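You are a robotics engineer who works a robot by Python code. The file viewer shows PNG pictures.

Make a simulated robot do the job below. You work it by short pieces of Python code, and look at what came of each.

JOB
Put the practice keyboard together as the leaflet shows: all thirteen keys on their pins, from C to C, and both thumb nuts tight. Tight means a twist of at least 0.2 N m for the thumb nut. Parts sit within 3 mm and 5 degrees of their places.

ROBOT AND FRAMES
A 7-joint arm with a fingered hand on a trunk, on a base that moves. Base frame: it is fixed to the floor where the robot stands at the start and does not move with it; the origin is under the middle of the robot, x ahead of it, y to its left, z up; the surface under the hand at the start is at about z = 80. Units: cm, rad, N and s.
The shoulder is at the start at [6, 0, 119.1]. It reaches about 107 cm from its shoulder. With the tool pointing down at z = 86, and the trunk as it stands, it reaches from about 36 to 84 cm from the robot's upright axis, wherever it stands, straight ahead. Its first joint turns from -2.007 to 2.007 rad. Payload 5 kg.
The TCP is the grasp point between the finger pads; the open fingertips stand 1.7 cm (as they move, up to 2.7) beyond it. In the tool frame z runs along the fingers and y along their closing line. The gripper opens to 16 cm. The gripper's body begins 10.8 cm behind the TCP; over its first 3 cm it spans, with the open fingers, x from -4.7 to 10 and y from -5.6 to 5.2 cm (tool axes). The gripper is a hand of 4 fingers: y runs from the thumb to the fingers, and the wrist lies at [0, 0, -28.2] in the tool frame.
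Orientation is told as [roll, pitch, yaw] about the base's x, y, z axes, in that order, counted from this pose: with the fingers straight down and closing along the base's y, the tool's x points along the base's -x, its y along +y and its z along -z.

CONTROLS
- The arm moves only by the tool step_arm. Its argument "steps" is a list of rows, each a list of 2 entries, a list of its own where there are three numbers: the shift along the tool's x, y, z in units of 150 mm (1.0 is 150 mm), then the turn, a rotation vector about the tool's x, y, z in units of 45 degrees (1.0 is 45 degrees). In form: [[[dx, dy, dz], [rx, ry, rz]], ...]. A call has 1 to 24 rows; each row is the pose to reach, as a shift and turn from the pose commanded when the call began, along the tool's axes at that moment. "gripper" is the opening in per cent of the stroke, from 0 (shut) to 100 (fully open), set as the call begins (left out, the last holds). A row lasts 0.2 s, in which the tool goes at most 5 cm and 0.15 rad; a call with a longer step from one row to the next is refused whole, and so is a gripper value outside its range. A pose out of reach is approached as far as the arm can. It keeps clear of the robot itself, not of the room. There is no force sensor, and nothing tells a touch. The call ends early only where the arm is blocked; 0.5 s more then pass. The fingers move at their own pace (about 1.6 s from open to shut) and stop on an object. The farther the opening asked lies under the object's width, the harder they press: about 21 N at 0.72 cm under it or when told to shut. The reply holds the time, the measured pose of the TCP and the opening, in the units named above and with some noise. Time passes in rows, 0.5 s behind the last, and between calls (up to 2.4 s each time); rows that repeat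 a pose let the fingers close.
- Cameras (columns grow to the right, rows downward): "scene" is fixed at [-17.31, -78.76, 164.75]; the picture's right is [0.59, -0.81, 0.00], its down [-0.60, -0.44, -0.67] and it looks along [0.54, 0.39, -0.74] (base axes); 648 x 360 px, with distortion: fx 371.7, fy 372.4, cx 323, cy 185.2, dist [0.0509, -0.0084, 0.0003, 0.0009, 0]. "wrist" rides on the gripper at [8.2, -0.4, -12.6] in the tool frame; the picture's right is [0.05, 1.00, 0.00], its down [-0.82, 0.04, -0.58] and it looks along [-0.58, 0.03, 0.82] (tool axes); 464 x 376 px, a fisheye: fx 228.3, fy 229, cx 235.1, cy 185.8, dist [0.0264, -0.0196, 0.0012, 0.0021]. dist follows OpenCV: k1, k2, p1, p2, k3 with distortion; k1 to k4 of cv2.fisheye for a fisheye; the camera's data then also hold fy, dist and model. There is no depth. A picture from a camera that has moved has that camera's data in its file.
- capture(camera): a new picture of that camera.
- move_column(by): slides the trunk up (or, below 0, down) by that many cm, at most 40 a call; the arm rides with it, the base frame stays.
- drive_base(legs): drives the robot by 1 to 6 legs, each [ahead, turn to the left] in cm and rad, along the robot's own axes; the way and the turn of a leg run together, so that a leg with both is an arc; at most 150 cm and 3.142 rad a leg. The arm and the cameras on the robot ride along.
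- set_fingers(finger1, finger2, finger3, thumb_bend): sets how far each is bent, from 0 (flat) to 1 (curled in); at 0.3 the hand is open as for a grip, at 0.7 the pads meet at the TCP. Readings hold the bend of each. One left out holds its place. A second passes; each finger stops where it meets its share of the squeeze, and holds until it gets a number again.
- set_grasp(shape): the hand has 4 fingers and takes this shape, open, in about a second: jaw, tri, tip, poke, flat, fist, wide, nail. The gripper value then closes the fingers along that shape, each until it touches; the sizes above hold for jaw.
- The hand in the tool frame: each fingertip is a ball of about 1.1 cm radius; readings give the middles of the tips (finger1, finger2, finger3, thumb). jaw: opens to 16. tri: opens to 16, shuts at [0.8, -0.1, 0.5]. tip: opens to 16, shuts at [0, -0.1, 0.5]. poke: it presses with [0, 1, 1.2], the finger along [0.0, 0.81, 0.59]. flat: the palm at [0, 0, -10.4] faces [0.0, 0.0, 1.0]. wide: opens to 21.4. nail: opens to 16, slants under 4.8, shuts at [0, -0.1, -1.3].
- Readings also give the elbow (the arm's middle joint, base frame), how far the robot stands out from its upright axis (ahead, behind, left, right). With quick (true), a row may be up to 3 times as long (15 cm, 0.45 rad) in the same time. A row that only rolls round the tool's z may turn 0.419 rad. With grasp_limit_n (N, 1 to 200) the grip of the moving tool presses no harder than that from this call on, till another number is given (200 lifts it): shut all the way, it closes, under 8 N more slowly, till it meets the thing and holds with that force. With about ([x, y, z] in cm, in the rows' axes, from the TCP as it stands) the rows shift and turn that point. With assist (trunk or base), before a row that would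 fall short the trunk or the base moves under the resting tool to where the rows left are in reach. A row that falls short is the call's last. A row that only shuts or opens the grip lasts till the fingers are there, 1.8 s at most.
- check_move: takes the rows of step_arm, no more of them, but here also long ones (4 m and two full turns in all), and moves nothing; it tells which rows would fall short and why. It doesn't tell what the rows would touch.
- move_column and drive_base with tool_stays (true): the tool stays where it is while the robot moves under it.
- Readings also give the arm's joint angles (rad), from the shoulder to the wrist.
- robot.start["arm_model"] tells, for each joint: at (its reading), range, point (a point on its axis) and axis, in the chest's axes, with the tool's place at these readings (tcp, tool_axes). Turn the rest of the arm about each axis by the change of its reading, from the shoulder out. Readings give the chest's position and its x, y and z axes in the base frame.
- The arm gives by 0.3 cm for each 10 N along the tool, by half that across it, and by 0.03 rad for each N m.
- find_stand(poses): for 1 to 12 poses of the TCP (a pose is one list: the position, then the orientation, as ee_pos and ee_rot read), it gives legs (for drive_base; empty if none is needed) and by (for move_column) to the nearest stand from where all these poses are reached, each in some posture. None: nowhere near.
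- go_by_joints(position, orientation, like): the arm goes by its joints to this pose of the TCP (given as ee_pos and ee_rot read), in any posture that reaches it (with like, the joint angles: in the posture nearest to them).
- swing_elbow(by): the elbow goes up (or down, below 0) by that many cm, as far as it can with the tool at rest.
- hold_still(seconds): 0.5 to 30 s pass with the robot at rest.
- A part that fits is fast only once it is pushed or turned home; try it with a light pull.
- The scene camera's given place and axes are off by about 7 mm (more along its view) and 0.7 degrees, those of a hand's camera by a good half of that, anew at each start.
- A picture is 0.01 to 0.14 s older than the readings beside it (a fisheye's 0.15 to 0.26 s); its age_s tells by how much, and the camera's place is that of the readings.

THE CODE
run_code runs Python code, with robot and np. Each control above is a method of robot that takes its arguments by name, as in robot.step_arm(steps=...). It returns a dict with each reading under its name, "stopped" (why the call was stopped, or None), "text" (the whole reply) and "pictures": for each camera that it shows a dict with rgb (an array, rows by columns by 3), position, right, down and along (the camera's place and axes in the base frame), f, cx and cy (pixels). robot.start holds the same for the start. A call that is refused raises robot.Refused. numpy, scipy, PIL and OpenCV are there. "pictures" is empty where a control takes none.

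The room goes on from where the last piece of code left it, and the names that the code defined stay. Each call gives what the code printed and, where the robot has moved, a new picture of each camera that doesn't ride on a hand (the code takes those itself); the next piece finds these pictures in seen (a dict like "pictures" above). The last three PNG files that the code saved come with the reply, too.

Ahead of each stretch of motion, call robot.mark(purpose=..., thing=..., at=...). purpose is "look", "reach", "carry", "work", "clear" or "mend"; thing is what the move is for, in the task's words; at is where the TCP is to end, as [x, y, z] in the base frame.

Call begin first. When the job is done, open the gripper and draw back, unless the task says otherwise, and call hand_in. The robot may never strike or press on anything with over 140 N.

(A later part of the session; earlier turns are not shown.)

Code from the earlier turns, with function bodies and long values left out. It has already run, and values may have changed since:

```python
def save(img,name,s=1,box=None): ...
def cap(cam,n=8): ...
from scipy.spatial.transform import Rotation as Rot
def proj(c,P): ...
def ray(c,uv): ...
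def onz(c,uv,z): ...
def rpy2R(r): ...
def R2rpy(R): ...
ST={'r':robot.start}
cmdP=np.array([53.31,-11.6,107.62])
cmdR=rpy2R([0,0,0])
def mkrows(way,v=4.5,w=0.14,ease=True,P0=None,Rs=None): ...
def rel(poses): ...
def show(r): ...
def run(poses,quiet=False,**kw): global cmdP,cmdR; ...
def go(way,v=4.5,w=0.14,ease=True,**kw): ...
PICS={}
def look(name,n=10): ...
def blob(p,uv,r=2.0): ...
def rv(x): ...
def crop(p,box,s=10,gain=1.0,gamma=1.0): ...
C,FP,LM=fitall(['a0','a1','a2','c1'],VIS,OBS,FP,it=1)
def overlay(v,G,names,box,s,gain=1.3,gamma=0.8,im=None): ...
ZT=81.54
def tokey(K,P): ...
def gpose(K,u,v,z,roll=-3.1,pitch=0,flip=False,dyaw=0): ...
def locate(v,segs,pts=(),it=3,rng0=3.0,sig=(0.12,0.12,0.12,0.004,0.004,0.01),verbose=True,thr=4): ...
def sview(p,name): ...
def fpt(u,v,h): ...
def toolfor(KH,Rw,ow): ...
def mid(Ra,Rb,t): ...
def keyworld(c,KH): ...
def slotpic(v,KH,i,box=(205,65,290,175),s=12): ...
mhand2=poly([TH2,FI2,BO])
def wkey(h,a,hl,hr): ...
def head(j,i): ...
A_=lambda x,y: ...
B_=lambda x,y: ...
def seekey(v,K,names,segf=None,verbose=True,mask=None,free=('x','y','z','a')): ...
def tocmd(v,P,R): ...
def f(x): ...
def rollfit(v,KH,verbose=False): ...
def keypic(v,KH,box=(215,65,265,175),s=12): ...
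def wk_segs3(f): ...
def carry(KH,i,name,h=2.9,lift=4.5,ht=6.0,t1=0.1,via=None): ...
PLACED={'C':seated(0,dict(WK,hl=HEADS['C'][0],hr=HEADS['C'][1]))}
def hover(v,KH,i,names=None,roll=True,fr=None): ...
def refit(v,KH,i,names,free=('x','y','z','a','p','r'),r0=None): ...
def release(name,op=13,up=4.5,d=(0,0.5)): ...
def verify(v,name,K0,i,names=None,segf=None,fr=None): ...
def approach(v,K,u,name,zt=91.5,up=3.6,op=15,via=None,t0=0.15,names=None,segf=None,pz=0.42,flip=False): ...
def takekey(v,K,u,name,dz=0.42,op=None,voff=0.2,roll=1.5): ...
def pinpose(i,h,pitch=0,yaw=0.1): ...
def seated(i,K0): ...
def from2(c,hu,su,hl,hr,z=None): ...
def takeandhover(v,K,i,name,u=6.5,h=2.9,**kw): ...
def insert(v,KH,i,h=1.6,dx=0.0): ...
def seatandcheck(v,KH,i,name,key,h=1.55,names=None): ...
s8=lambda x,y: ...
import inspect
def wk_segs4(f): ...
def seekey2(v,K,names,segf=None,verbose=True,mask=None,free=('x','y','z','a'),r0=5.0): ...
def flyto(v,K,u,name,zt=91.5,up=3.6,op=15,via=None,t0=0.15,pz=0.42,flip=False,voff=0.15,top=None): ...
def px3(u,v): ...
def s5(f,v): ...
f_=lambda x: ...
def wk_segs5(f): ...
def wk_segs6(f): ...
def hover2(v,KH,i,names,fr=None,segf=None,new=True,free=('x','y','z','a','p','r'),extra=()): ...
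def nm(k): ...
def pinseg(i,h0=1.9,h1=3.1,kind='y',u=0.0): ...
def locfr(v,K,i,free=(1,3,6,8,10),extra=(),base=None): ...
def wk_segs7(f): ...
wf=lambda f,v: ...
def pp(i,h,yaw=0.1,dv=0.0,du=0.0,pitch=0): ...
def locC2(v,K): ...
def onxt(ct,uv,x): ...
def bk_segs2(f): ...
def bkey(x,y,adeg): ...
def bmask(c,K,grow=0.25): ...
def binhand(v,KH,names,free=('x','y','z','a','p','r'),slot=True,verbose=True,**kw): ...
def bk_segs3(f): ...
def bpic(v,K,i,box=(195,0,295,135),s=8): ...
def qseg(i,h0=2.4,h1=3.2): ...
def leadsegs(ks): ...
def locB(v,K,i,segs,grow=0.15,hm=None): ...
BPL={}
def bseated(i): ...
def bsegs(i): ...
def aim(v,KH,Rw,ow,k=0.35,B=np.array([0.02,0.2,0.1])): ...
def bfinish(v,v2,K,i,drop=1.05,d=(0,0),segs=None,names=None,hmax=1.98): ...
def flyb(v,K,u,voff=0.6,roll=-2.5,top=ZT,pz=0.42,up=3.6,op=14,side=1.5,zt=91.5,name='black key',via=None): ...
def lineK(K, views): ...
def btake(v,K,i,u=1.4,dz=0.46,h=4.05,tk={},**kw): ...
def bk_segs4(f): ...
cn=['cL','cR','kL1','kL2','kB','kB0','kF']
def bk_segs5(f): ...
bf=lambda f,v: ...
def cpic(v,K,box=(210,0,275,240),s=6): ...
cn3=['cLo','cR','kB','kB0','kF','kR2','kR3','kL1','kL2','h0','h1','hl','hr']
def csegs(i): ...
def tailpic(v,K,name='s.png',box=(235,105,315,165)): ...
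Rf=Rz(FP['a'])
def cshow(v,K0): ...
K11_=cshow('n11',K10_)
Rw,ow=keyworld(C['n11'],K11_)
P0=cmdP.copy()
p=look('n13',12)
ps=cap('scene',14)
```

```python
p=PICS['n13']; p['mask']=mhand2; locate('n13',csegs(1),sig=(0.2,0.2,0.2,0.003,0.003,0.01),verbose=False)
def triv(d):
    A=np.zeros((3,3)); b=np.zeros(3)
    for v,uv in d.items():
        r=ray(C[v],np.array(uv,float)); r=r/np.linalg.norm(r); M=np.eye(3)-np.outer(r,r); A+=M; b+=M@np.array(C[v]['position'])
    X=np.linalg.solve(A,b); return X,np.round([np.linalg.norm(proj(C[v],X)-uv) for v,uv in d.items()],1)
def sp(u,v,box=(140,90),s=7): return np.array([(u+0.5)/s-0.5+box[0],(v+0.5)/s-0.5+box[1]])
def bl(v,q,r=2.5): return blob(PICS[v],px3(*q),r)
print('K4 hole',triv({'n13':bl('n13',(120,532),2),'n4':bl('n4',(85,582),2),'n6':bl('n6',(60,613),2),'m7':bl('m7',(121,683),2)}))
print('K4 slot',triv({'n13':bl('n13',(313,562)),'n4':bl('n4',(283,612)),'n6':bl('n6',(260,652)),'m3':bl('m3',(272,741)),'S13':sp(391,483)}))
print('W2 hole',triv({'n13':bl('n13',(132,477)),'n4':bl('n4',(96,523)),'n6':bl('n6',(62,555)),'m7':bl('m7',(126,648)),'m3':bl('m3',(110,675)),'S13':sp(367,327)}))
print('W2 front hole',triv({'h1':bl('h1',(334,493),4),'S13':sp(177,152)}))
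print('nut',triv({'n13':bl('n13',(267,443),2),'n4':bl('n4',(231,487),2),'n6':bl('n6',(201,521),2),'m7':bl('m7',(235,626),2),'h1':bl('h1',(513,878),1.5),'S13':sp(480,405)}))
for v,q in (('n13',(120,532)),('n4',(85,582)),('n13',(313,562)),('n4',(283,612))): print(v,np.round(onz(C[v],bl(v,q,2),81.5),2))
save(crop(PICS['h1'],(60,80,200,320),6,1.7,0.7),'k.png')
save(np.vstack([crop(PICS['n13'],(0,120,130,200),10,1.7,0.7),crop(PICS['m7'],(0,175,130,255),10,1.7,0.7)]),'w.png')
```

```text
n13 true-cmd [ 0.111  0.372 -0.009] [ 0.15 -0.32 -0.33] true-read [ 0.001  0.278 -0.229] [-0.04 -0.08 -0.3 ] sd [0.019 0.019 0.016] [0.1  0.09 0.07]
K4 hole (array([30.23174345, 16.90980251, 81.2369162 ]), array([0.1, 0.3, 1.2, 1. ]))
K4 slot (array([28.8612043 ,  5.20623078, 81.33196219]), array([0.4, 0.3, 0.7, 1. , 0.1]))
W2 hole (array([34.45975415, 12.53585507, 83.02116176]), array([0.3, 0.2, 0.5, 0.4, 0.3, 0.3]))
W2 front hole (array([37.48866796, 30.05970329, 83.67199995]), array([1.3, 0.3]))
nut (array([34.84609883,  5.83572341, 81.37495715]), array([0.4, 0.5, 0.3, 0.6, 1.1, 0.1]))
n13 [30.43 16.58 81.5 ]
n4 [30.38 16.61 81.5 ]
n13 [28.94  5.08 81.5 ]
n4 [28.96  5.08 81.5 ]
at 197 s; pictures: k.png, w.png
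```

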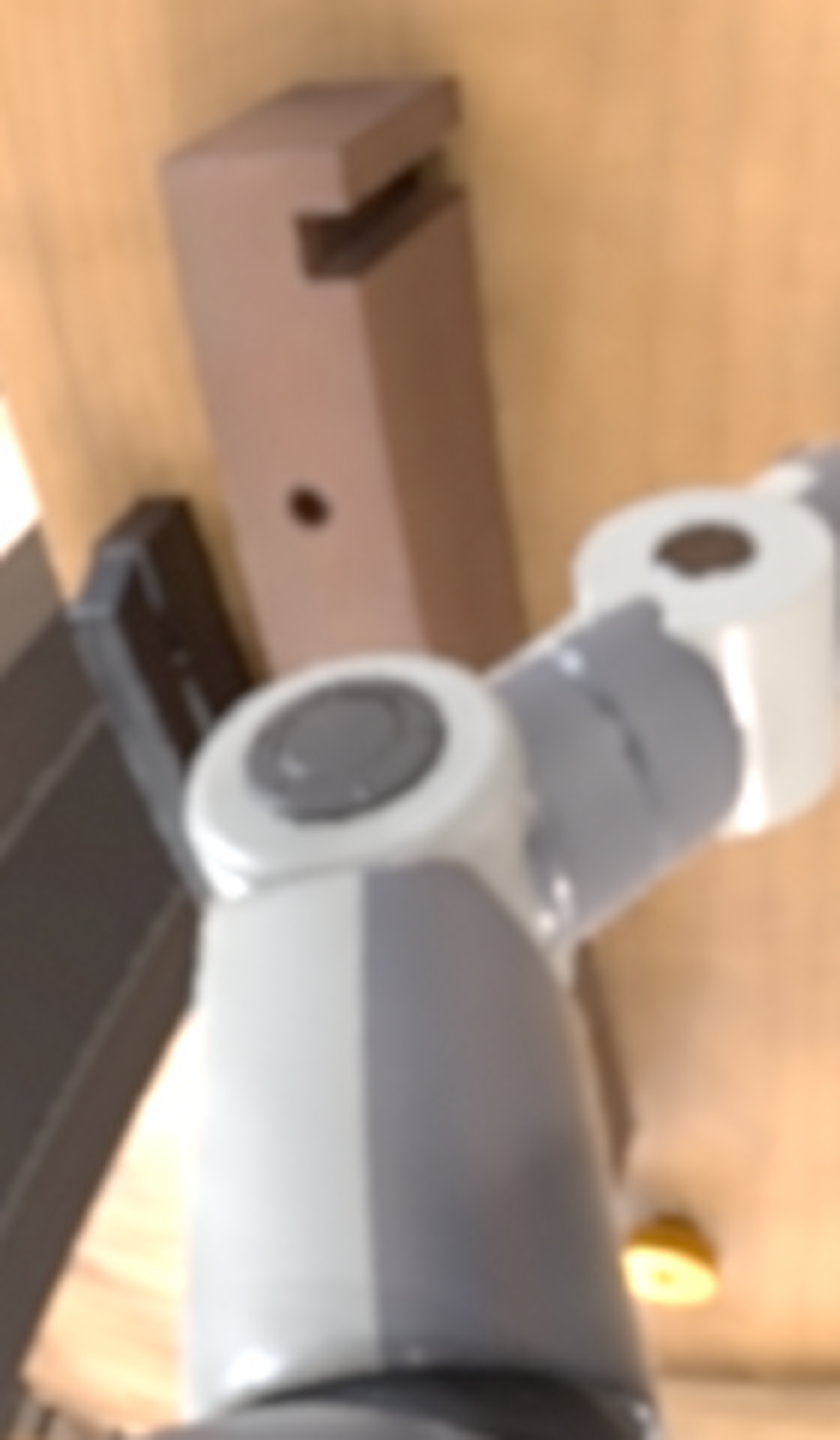

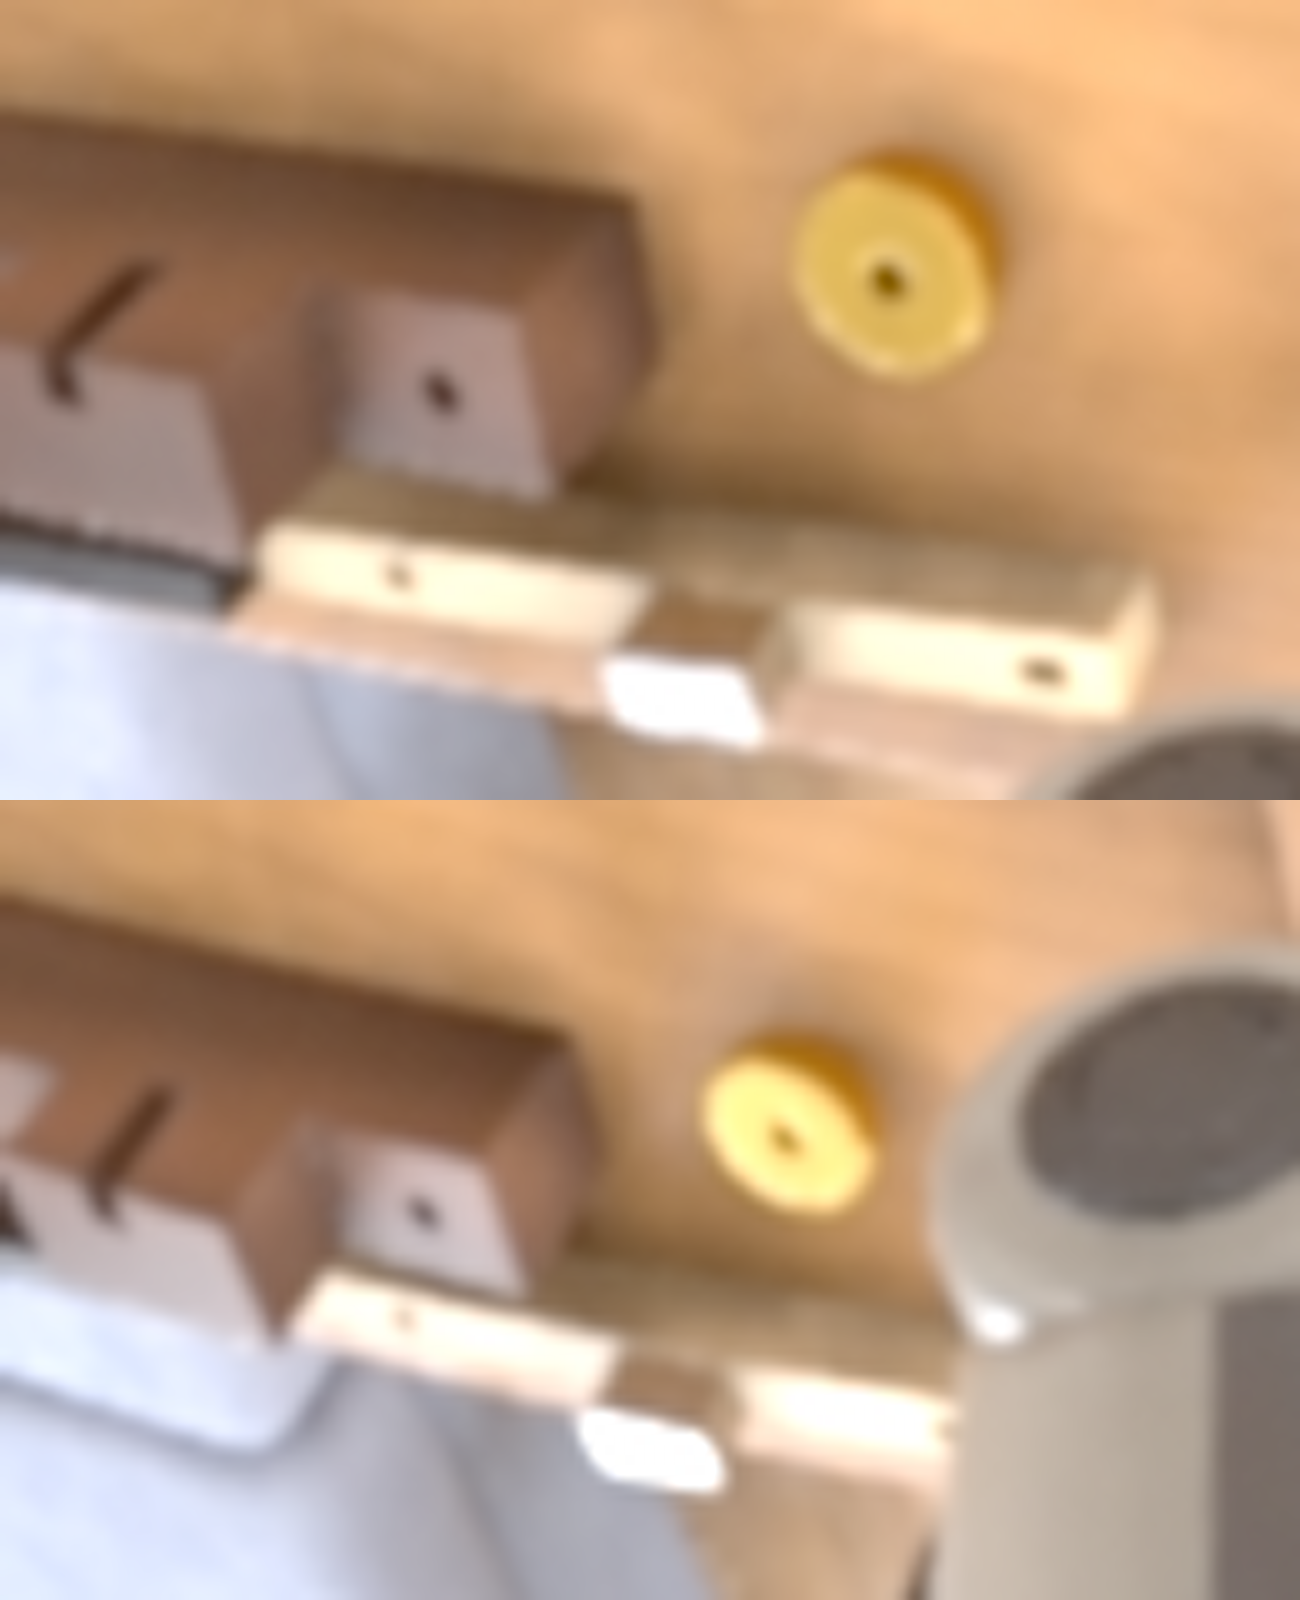

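```python
KB4=bkey(30.4,16.65,-97.24)
P,R=gpose(KB4,-7.9,0.0,ZT+1.5,roll=3,dyaw=-0.7); print(P,np.degrees(R2rpy(R)))
def arc(Pa,Pb,t,z,bulge=0.0):
    s=np.array([6,0.]); a=Pa[:2]-s; b=Pb[:2]-s; th=np.arctan2(a[1],a[0])*(1-t)+np.arctan2(b[1],b[0])*t; r=np.linalg.norm(a)*(1-t)+np.linalg.norm(b)*t+bulge*4*t*(1-t)
    return np.r_[s+r*np.array([np.cos(th),np.sin(th)]),z]
way=[(arc(cmdP,P,t,z,1.0),mid(cmdR,R,t)) for t,z in ((0.2,91.8),(0.4,91.6),(0.6,91.3),(0.8,90.6),(0.95,89.3))]+[(P+[0,0,3.4],R),(P,R)]
print(robot.check_move(steps=rel(way))['text'])
```

```text
[31.39560405 24.48701299 83.04      ] [-3.    0.   82.06]
every row is in reach
fingertips at the last pose, as now bent (base frame): [[29.0, 21.8, 82.4], [29.4, 24.8, 82.3], [29.9, 27.8, 82.4], [33.5, 24.2, 82.9]]
at 197 s; pictures: scene
```

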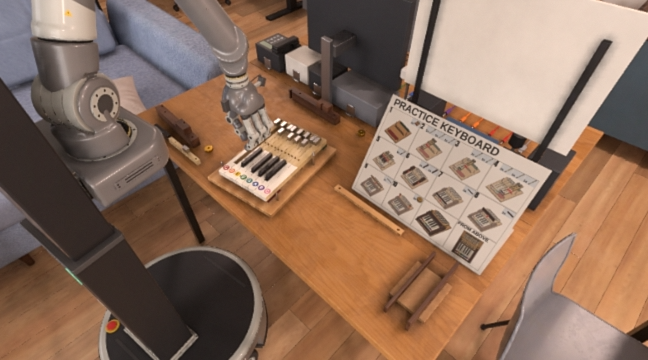

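```python
robot.mark(purpose='reach',thing='black key',at=list(map(float,P)))
go(way[:-1],v=[4,4,4,4,3.5,2.0],gripper=11)
p=look('o1',14); save(p['rgb'],'w.png',3)
KB4['w']=1.34
K=seekey2('o1',KB4,cn,segf=bf,r0=7)
save(overlay('o1',bf(K,0),cn,(100,0,350,330),4,1.7,0.7),'k.png')
```

```text
t 199.9 pos [31.47, 24.71, 86.63] rot [-2.92  0.11 82.1 ] open 1.8 stop None | err [0.07 0.22 0.19] [-0.1   0.09  0.04] q [-1.632, 0.7, -0.89, 2.423, 1.049, 0.604, 2.859]
o1  cL -0.14/0.02(2) cR -0.11/0.02(2) kL1 - kL2 0.11/0.59(3) kB 0.71/0.00(1) kB0 -0.28/0.19(2) kF -
{'x': (30.361, 0.012), 'y': (16.696, 0.011), 'z': (81.506, 0.099), 'a': (-1.777, 0.002)}
moved by [-0.04  0.05 -0.03] -4.6
at 200 s; pictures: scene, w.png, k.png
```

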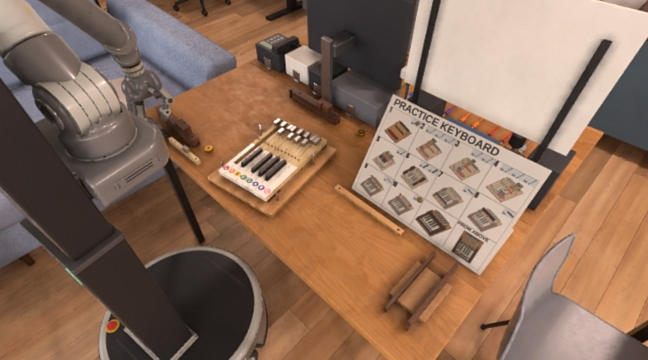

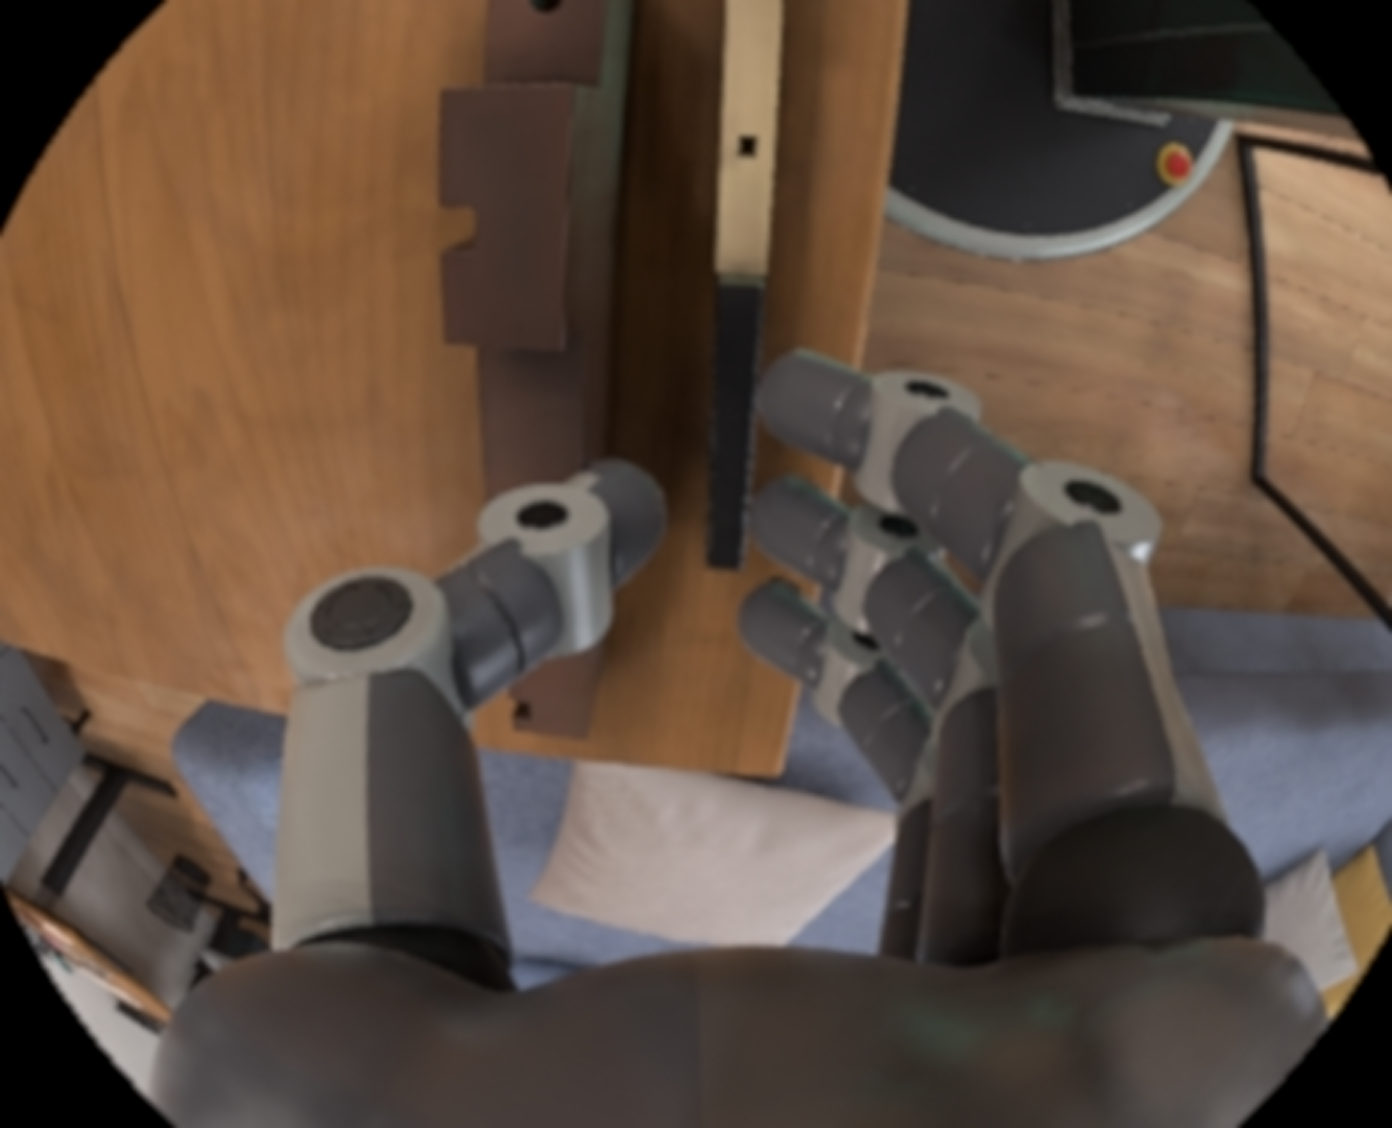

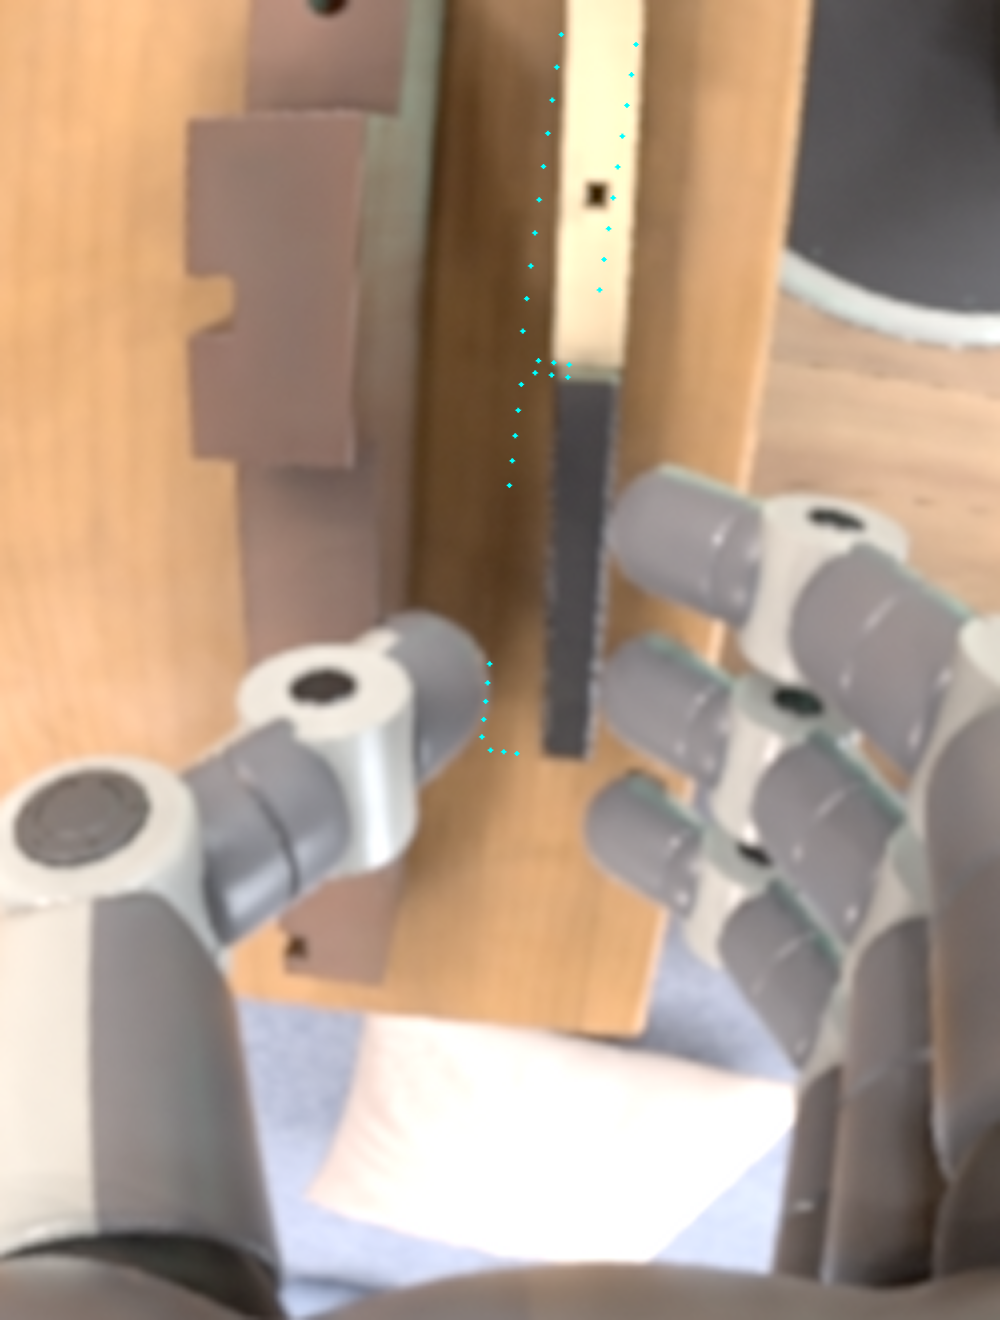

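```python
c=C['o1']; h=onz(c,px3(747,146),ZT); f_=onz(c,px3(724,568),ZT+1.16)
K0=dict(KB4,x=h[0],y=h[1],a=np.arctan2(*(h-f_)[1::-1]))
cn=['cL','cR','kL','kR','kB','kB0','kF']
K=seekey2('o1',K0,cn,segf=bf,r0=3)
save(overlay('o1',bf(K,0),cn,(100,0,350,330),4,1.7,0.7),'k.png')
def px4(u,v,b=(100,0)): return np.array([(u+0.5)/4-0.5+b[0],(v+0.5)/4-0.5+b[1]])
zt=K['z']-1.8
for nme,q,z in [('foot',(442,10),0),('foot',(420,400),0),('foot',(411,590),0),('front top R',(377,600),3.9),('front top R',(380,480),3.9),('front top L',(246,620),3.9),('front top L',(238,470),3.9),('front end R',(383,980),3.9),('front end L',(286,972),3.9),
   ('block BR',(363,112),5.75),('block BL',(189,122),5.75),('block FR',(353,467),5.75),('block FL',(194,457),5.75),('slot',(233,276),5.75),('slot',(233,330),5.75),('ledge R',(406,10),3.3),('ledge L',(250,10),3.3),('hole',(327,-2),3.3)]:
    print(nme,np.round(tokey(K,onz(c,px4(*q),zt+z)),2))
```

```text
o1  cL -0.11/0.19(10) cR 0.01/0.16(9) kL -0.06/0.44(5) kR 0.26/0.19(8) kB 0.36/0.08(3) kB0 -0.71/0.09(3) kF 0.07/0.06(3)
{'x': (30.004, 0.005), 'y': (16.765, 0.011), 'z': (81.543, 0.031), 'a': (-1.696, 0.001)}
moved by [-0. -0.  0.] -0.44
foot [3.84 3.21]
foot [-4.62  3.55]
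foot [-9.29  3.85]
front top R [-7.64  3.79]
front top R [-5.17  3.64]
front top L [-8.2   6.58]
front top L [-5.    6.38]
front end R [-18.92   4.41]
front end L [-19.     7.17]
block BR [1.27 3.41]
block BL [1.34 6.11]
block FR [-4.32  3.66]
block FL [-4.14  6.42]
slot [-1.16  5.48]
slot [-2.03  5.54]
ledge R [3.26 3.29]
ledge L [3.5  6.01]
hole [3.57 4.65]
at 200 s; pictures: k.png
```

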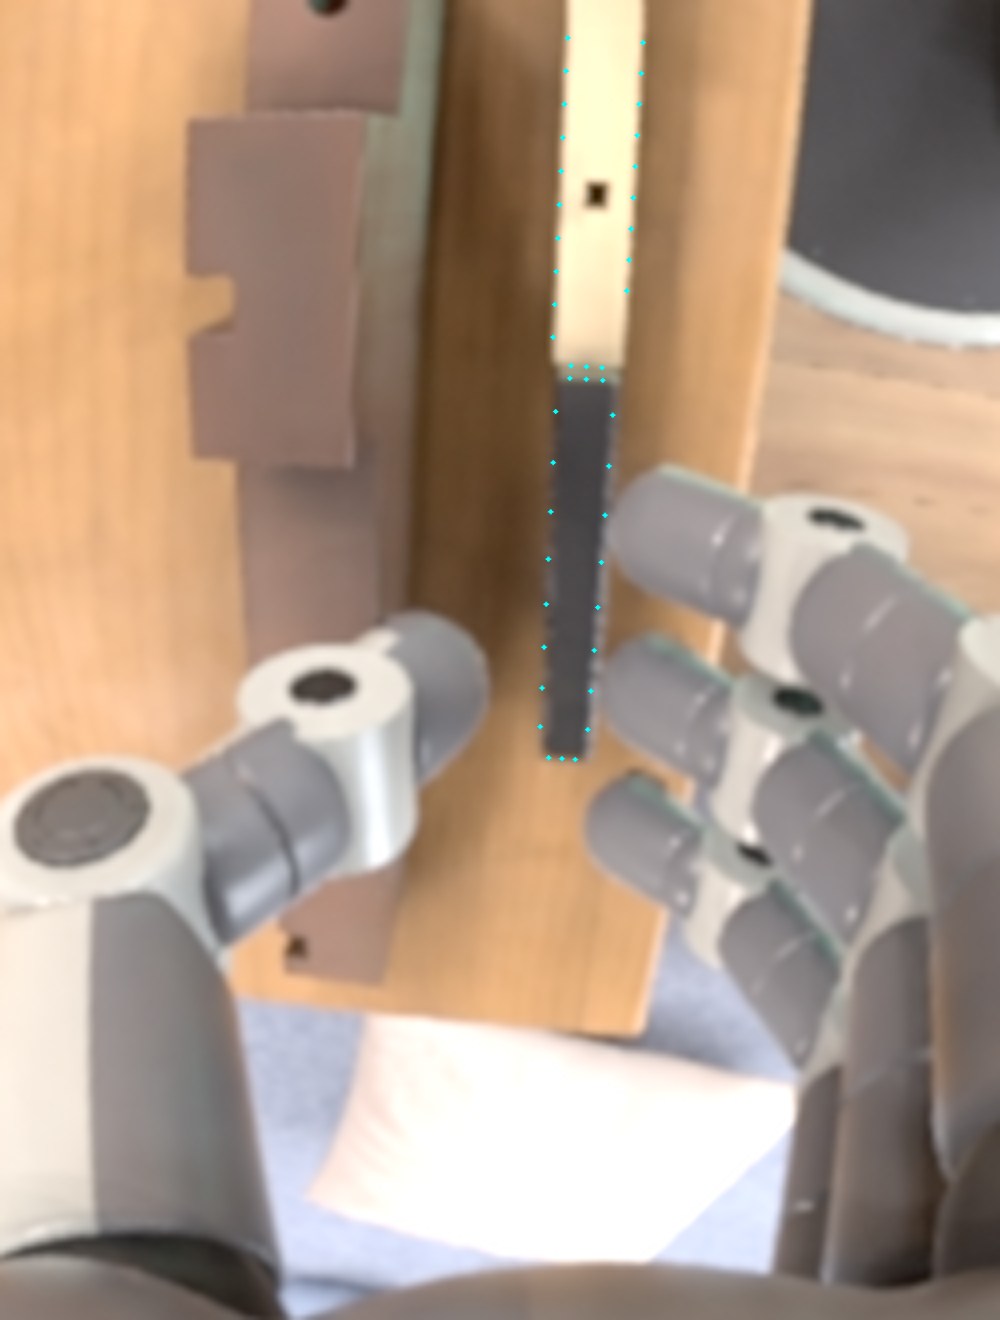

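```python
import inspect
save(PICS['o1']['rgb'],'w.png',3)
print(cmdP, BPL.keys(), PLACED.keys())
```

```text
[31.39560405 24.48701299 86.44      ] dict_keys([10, 8, 6, 3]) dict_keys(['C', 'D', 'E', 'F', 'G', 'A', 'B', 'C2'])
at 200 s; pictures: w.png
```

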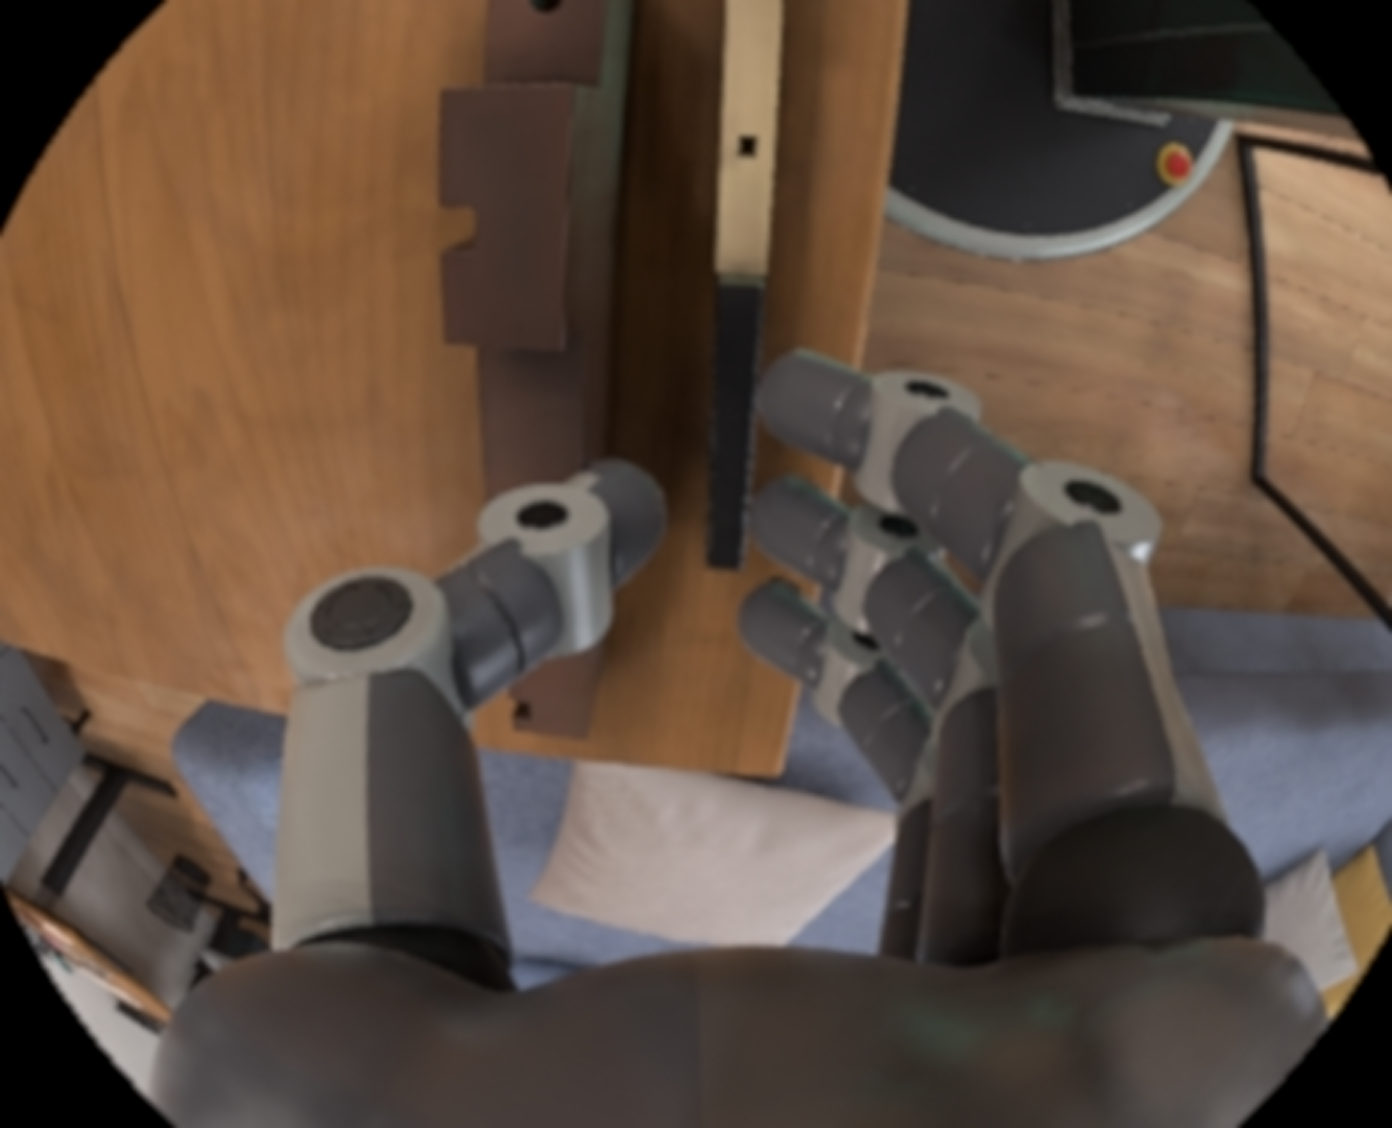

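```python
P,R=tocmd('o1',*gpose(K,-7.9,0.05,K['z']+1.5,roll=3,dyaw=-0.7))
robot.mark(purpose='reach',thing='black key',at=list(map(float,P)))
K4=dict(K)
KH=takekey('o1',K4,-7.9,'black key',dz=1.5,voff=0.05,roll=3)
show(ST['r'])
KH.update(w=1.31,bw=1.0,r=np.radians(3.5))
p=look('o2',12); K=binhand('o2',KH,cn3,rng0=5,it=6,verbose=False)
save(cpic('o2',K),'k.png'); save(p['rgb'],'w.png',3)
```

```text
t 202.5 pos [30.73, 24.5, 82.99] rot [-3.15 -0.11 82.22] open 0.62 stop None | err [-0.15  0.08  0.18] [-0.01 -0.07  0.15] q [-1.562, 0.771, -0.778, 2.426, 1.278, 0.545, 2.702]
[0.69, 0.69, 0.68, 0.68] [[2.99, 1.27, 0.64], [-0.07, 1.29, 0.6], [-2.96, 1.39, 0.66], [0.0, -1.53, 0.47]]
t 202.5 pos [30.73, 24.5, 82.99] rot [-3.15 -0.11 82.22] open 0.62 stop None | err [-0.15  0.08  0.18] [-0.01 -0.07  0.15] q [-1.562, 0.771, -0.778, 2.426, 1.278, 0.545, 2.702]
in hand {'x': 7.92, 'y': -0.02, 'z': -1.377} [ 1.89 -0.16  0.63]
at 202 s; pictures: scene, k.png, w.png
```

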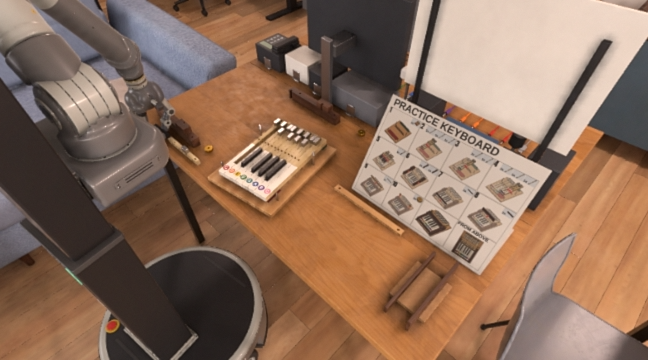

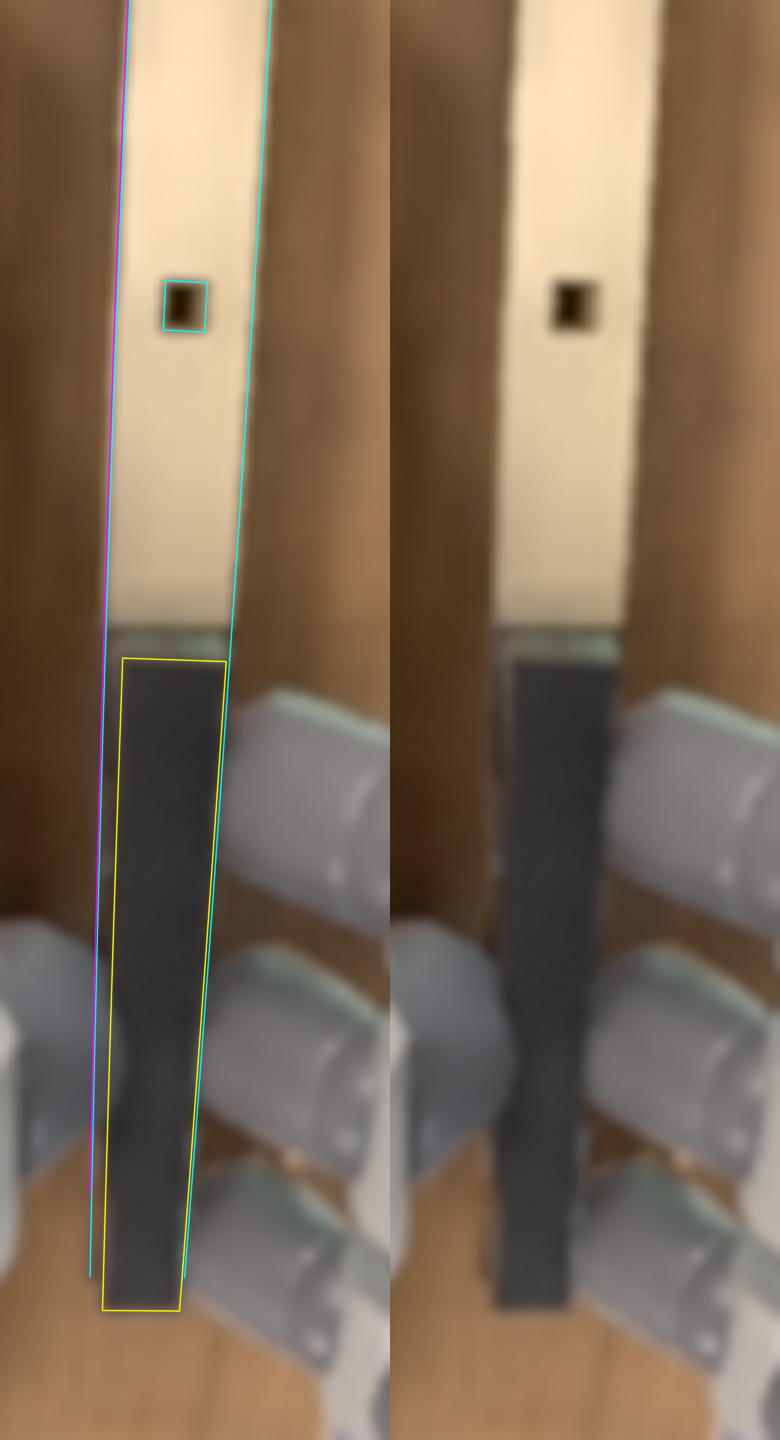

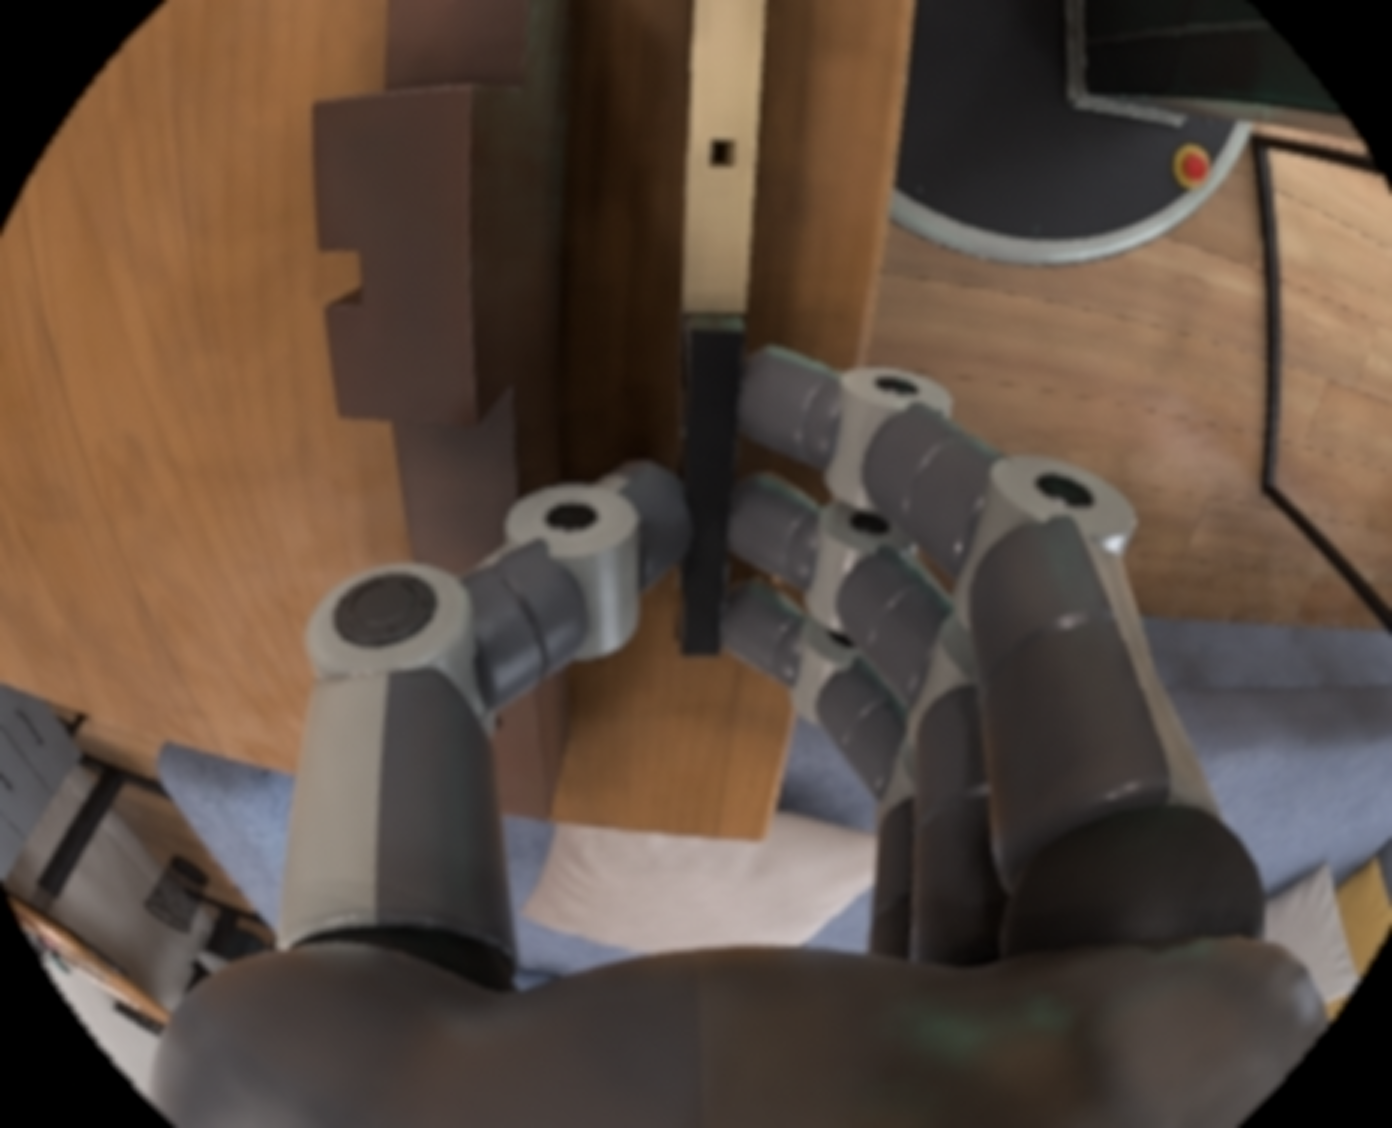

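```python
Kg=dict(K); Kc=dict(K); Kc.update(p=0.03,r=np.radians(3.2),z=K['z']-0.2)
P,R=toolfor(Kc,*pinpose(1,4.3)); P=P-np.array([0,0.3,0.07])
print(P,np.degrees(R2rpy(R)))
R1=cmdR@rv([0,np.radians(2.3),0]); Pa=cmdP.copy()
way=[(Pa+[0,0,1.5],R1),(Pa+[0,0,5.0],R1),(arc(Pa,P,0.08,91.6,1.5),mid(R1,R,0.06))]
for t in (0.25,0.5,0.75): way.append((arc(Pa,P,t,92.2,2.0),mid(R1,R,t+0.03)))
way+=[(arc(Pa,P,0.985,92.0),mid(R1,R,0.99)),(P,R)]
rows=mkrows(way,[1.2,2.2,3,4,4,4,3.5,1.5],0.135)
print(len(rows)); print(robot.check_move(steps=rel(rows))['text'] if len(rows)<=24 else 'long')
for Pp,Rp in rows:
    Rw,ow=keyworld(dict(tP=Pp,tR=Rp),Kc); print(np.round(Pp,1),np.round(ow+Rw@[12.8,0,-1.8],1),np.round(ow+Rw@[-12.3,0,-1.8],1))
```

```text
[37.23316766 -9.20496171 89.9765184 ] [   3.18235578    1.75134791 -179.82193474]
19
every row is in reach
fingertips at the last pose, as now bent (base frame): [[40.2, -10.5, 89.7], [37.2, -10.5, 89.6], [34.2, -10.6, 89.5], [37.2, -7.7, 89.6]]
[30.9 24.4 83.4] [28.4  3.9 79.9] [31.6 28.8 80.3]
[30.9 24.4 84.8] [28.4  3.8 81.8] [31.6 28.7 81.6]
[30.9 24.4 87. ] [28.4  3.8 84. ] [31.6 28.7 83.8]
[31.7 23.7 89.2] [30.   3.  86.3] [32.2 27.9 86. ]
[33.  22.4 91.5] [32.6  1.6 88.7] [33.3 26.7 88.3]
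[34.5 20.7 91.8] [36.7  0.  89.1] [34.2 25.  88.6]
[35.9 19.  92. ] [40.8 -1.2 89.4] [35.  23.2 88.8]
[37.3 17.2 92.2] [44.9 -2.3 89.6] [35.9 21.2 89. ]
[38.4 14.4 92.2] [48.4 -3.8 89.7] [36.4 18.2 88.9]
[39.5 11.7 92.2] [51.8 -5.1 89.7] [37.  15.1 88.9]
[40.5  9.  92.2] [54.9 -6.1 89.7] [37.6 12.  88.9]
[40.6  6.1 92.2] [56.9 -7.  89.6] [37.3  8.7 88.9]
[40.6  3.2 92.2] [58.4 -7.6 89.6] [36.9  5.3 89. ]
[40.6  0.3 92.2] [59.7 -8.1 89.5] [36.7  1.9 89. ]
[39.9 -2.6 92.2] [59.8 -8.5 89.3] [35.7 -1.6 89. ]
[38.7 -5.5 92.1] [59.2 -8.7 89.1] [34.4 -5.1 88.9]
[37.5 -8.5 92. ] [58.3 -9.  88.9] [33.2 -8.6 88.9]
[37.3 -9.  90.7] [58.1 -9.1 87.6] [33.  -9.2 87.6]
[37.2 -9.2 90. ] [58.  -9.1 86.8] [32.9 -9.4 86.8]
at 202 s; pictures: scene
```

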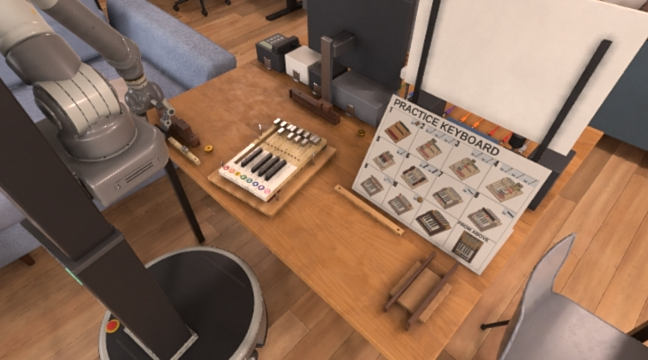

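```python
robot.mark(purpose='carry',thing='black key',at=list(map(float,P-[0,0,2.7])))
run(rows)
K=cshow('o3',Kc)
```

```text
t 206.8 pos [37.12, -9.07, 90.03] rot [   3.27    1.6  -179.91] open 0.61 stop None | err [-0.11  0.13  0.05] [-0.08  0.15 -0.09] q [-0.284, 0.375, -0.552, 2.522, 0.435, 0.339, 0.757]
in hand {'x': 7.878, 'y': -0.026, 'z': -1.69} [2.19 1.38 0.77]
 bL -0.23/0.29(11) bR 0.67/0.09(5) sR 0.37/0.37(4) Cw 0.54/0.25(3) CF 0.51/0.37(2) Dw 0.46/0.09(2) DF -0.09/0.12(3) Ew -0.28/0.11(3) EF - Fw -0.22/0.29(3) Gw -0.05/0.09(3) Aw -0.51/0.07(3) Bw 0.75/0.12(3) C2w - Cl 0.31/0.11(6) Ct 0.12/0.11(7) g2 -0.10/0.08(5) g3 -0.30/0.08(5) g4 0.17/0.12(5) g5 0.11/0.07(5) g6 0.05/0.08(5) g7 0.02/0.04(5) g8 -0.03/0.04(5) g9 -0.09/0.06(5) g10 -0.23/0.09(5) g11 -0.08/0.05(5)
o3 true-cmd [-0.09   0.439 -0.33 ] [-0.16  0.13 -0.42] true-read [-0.036  0.276 -0.309] [-0.08 -0.02 -0.33] sd [0.018 0.015 0.019] [0.1  0.1  0.07]
hole-pin [-0.126  0.019  3.769] slot-pin [-0.126 -0.013  3.811] rpy [-1.17 -0.2  -0.16]
-12.3 [-12.465   0.053   3.726]
0 [-0.166  0.019  3.769]
8.4 [ 8.234e+00 -4.000e-03  3.799e+00]
11.7 [11.534 -0.013  3.811]
at 207 s; pictures: scene, s.png, k.png
```

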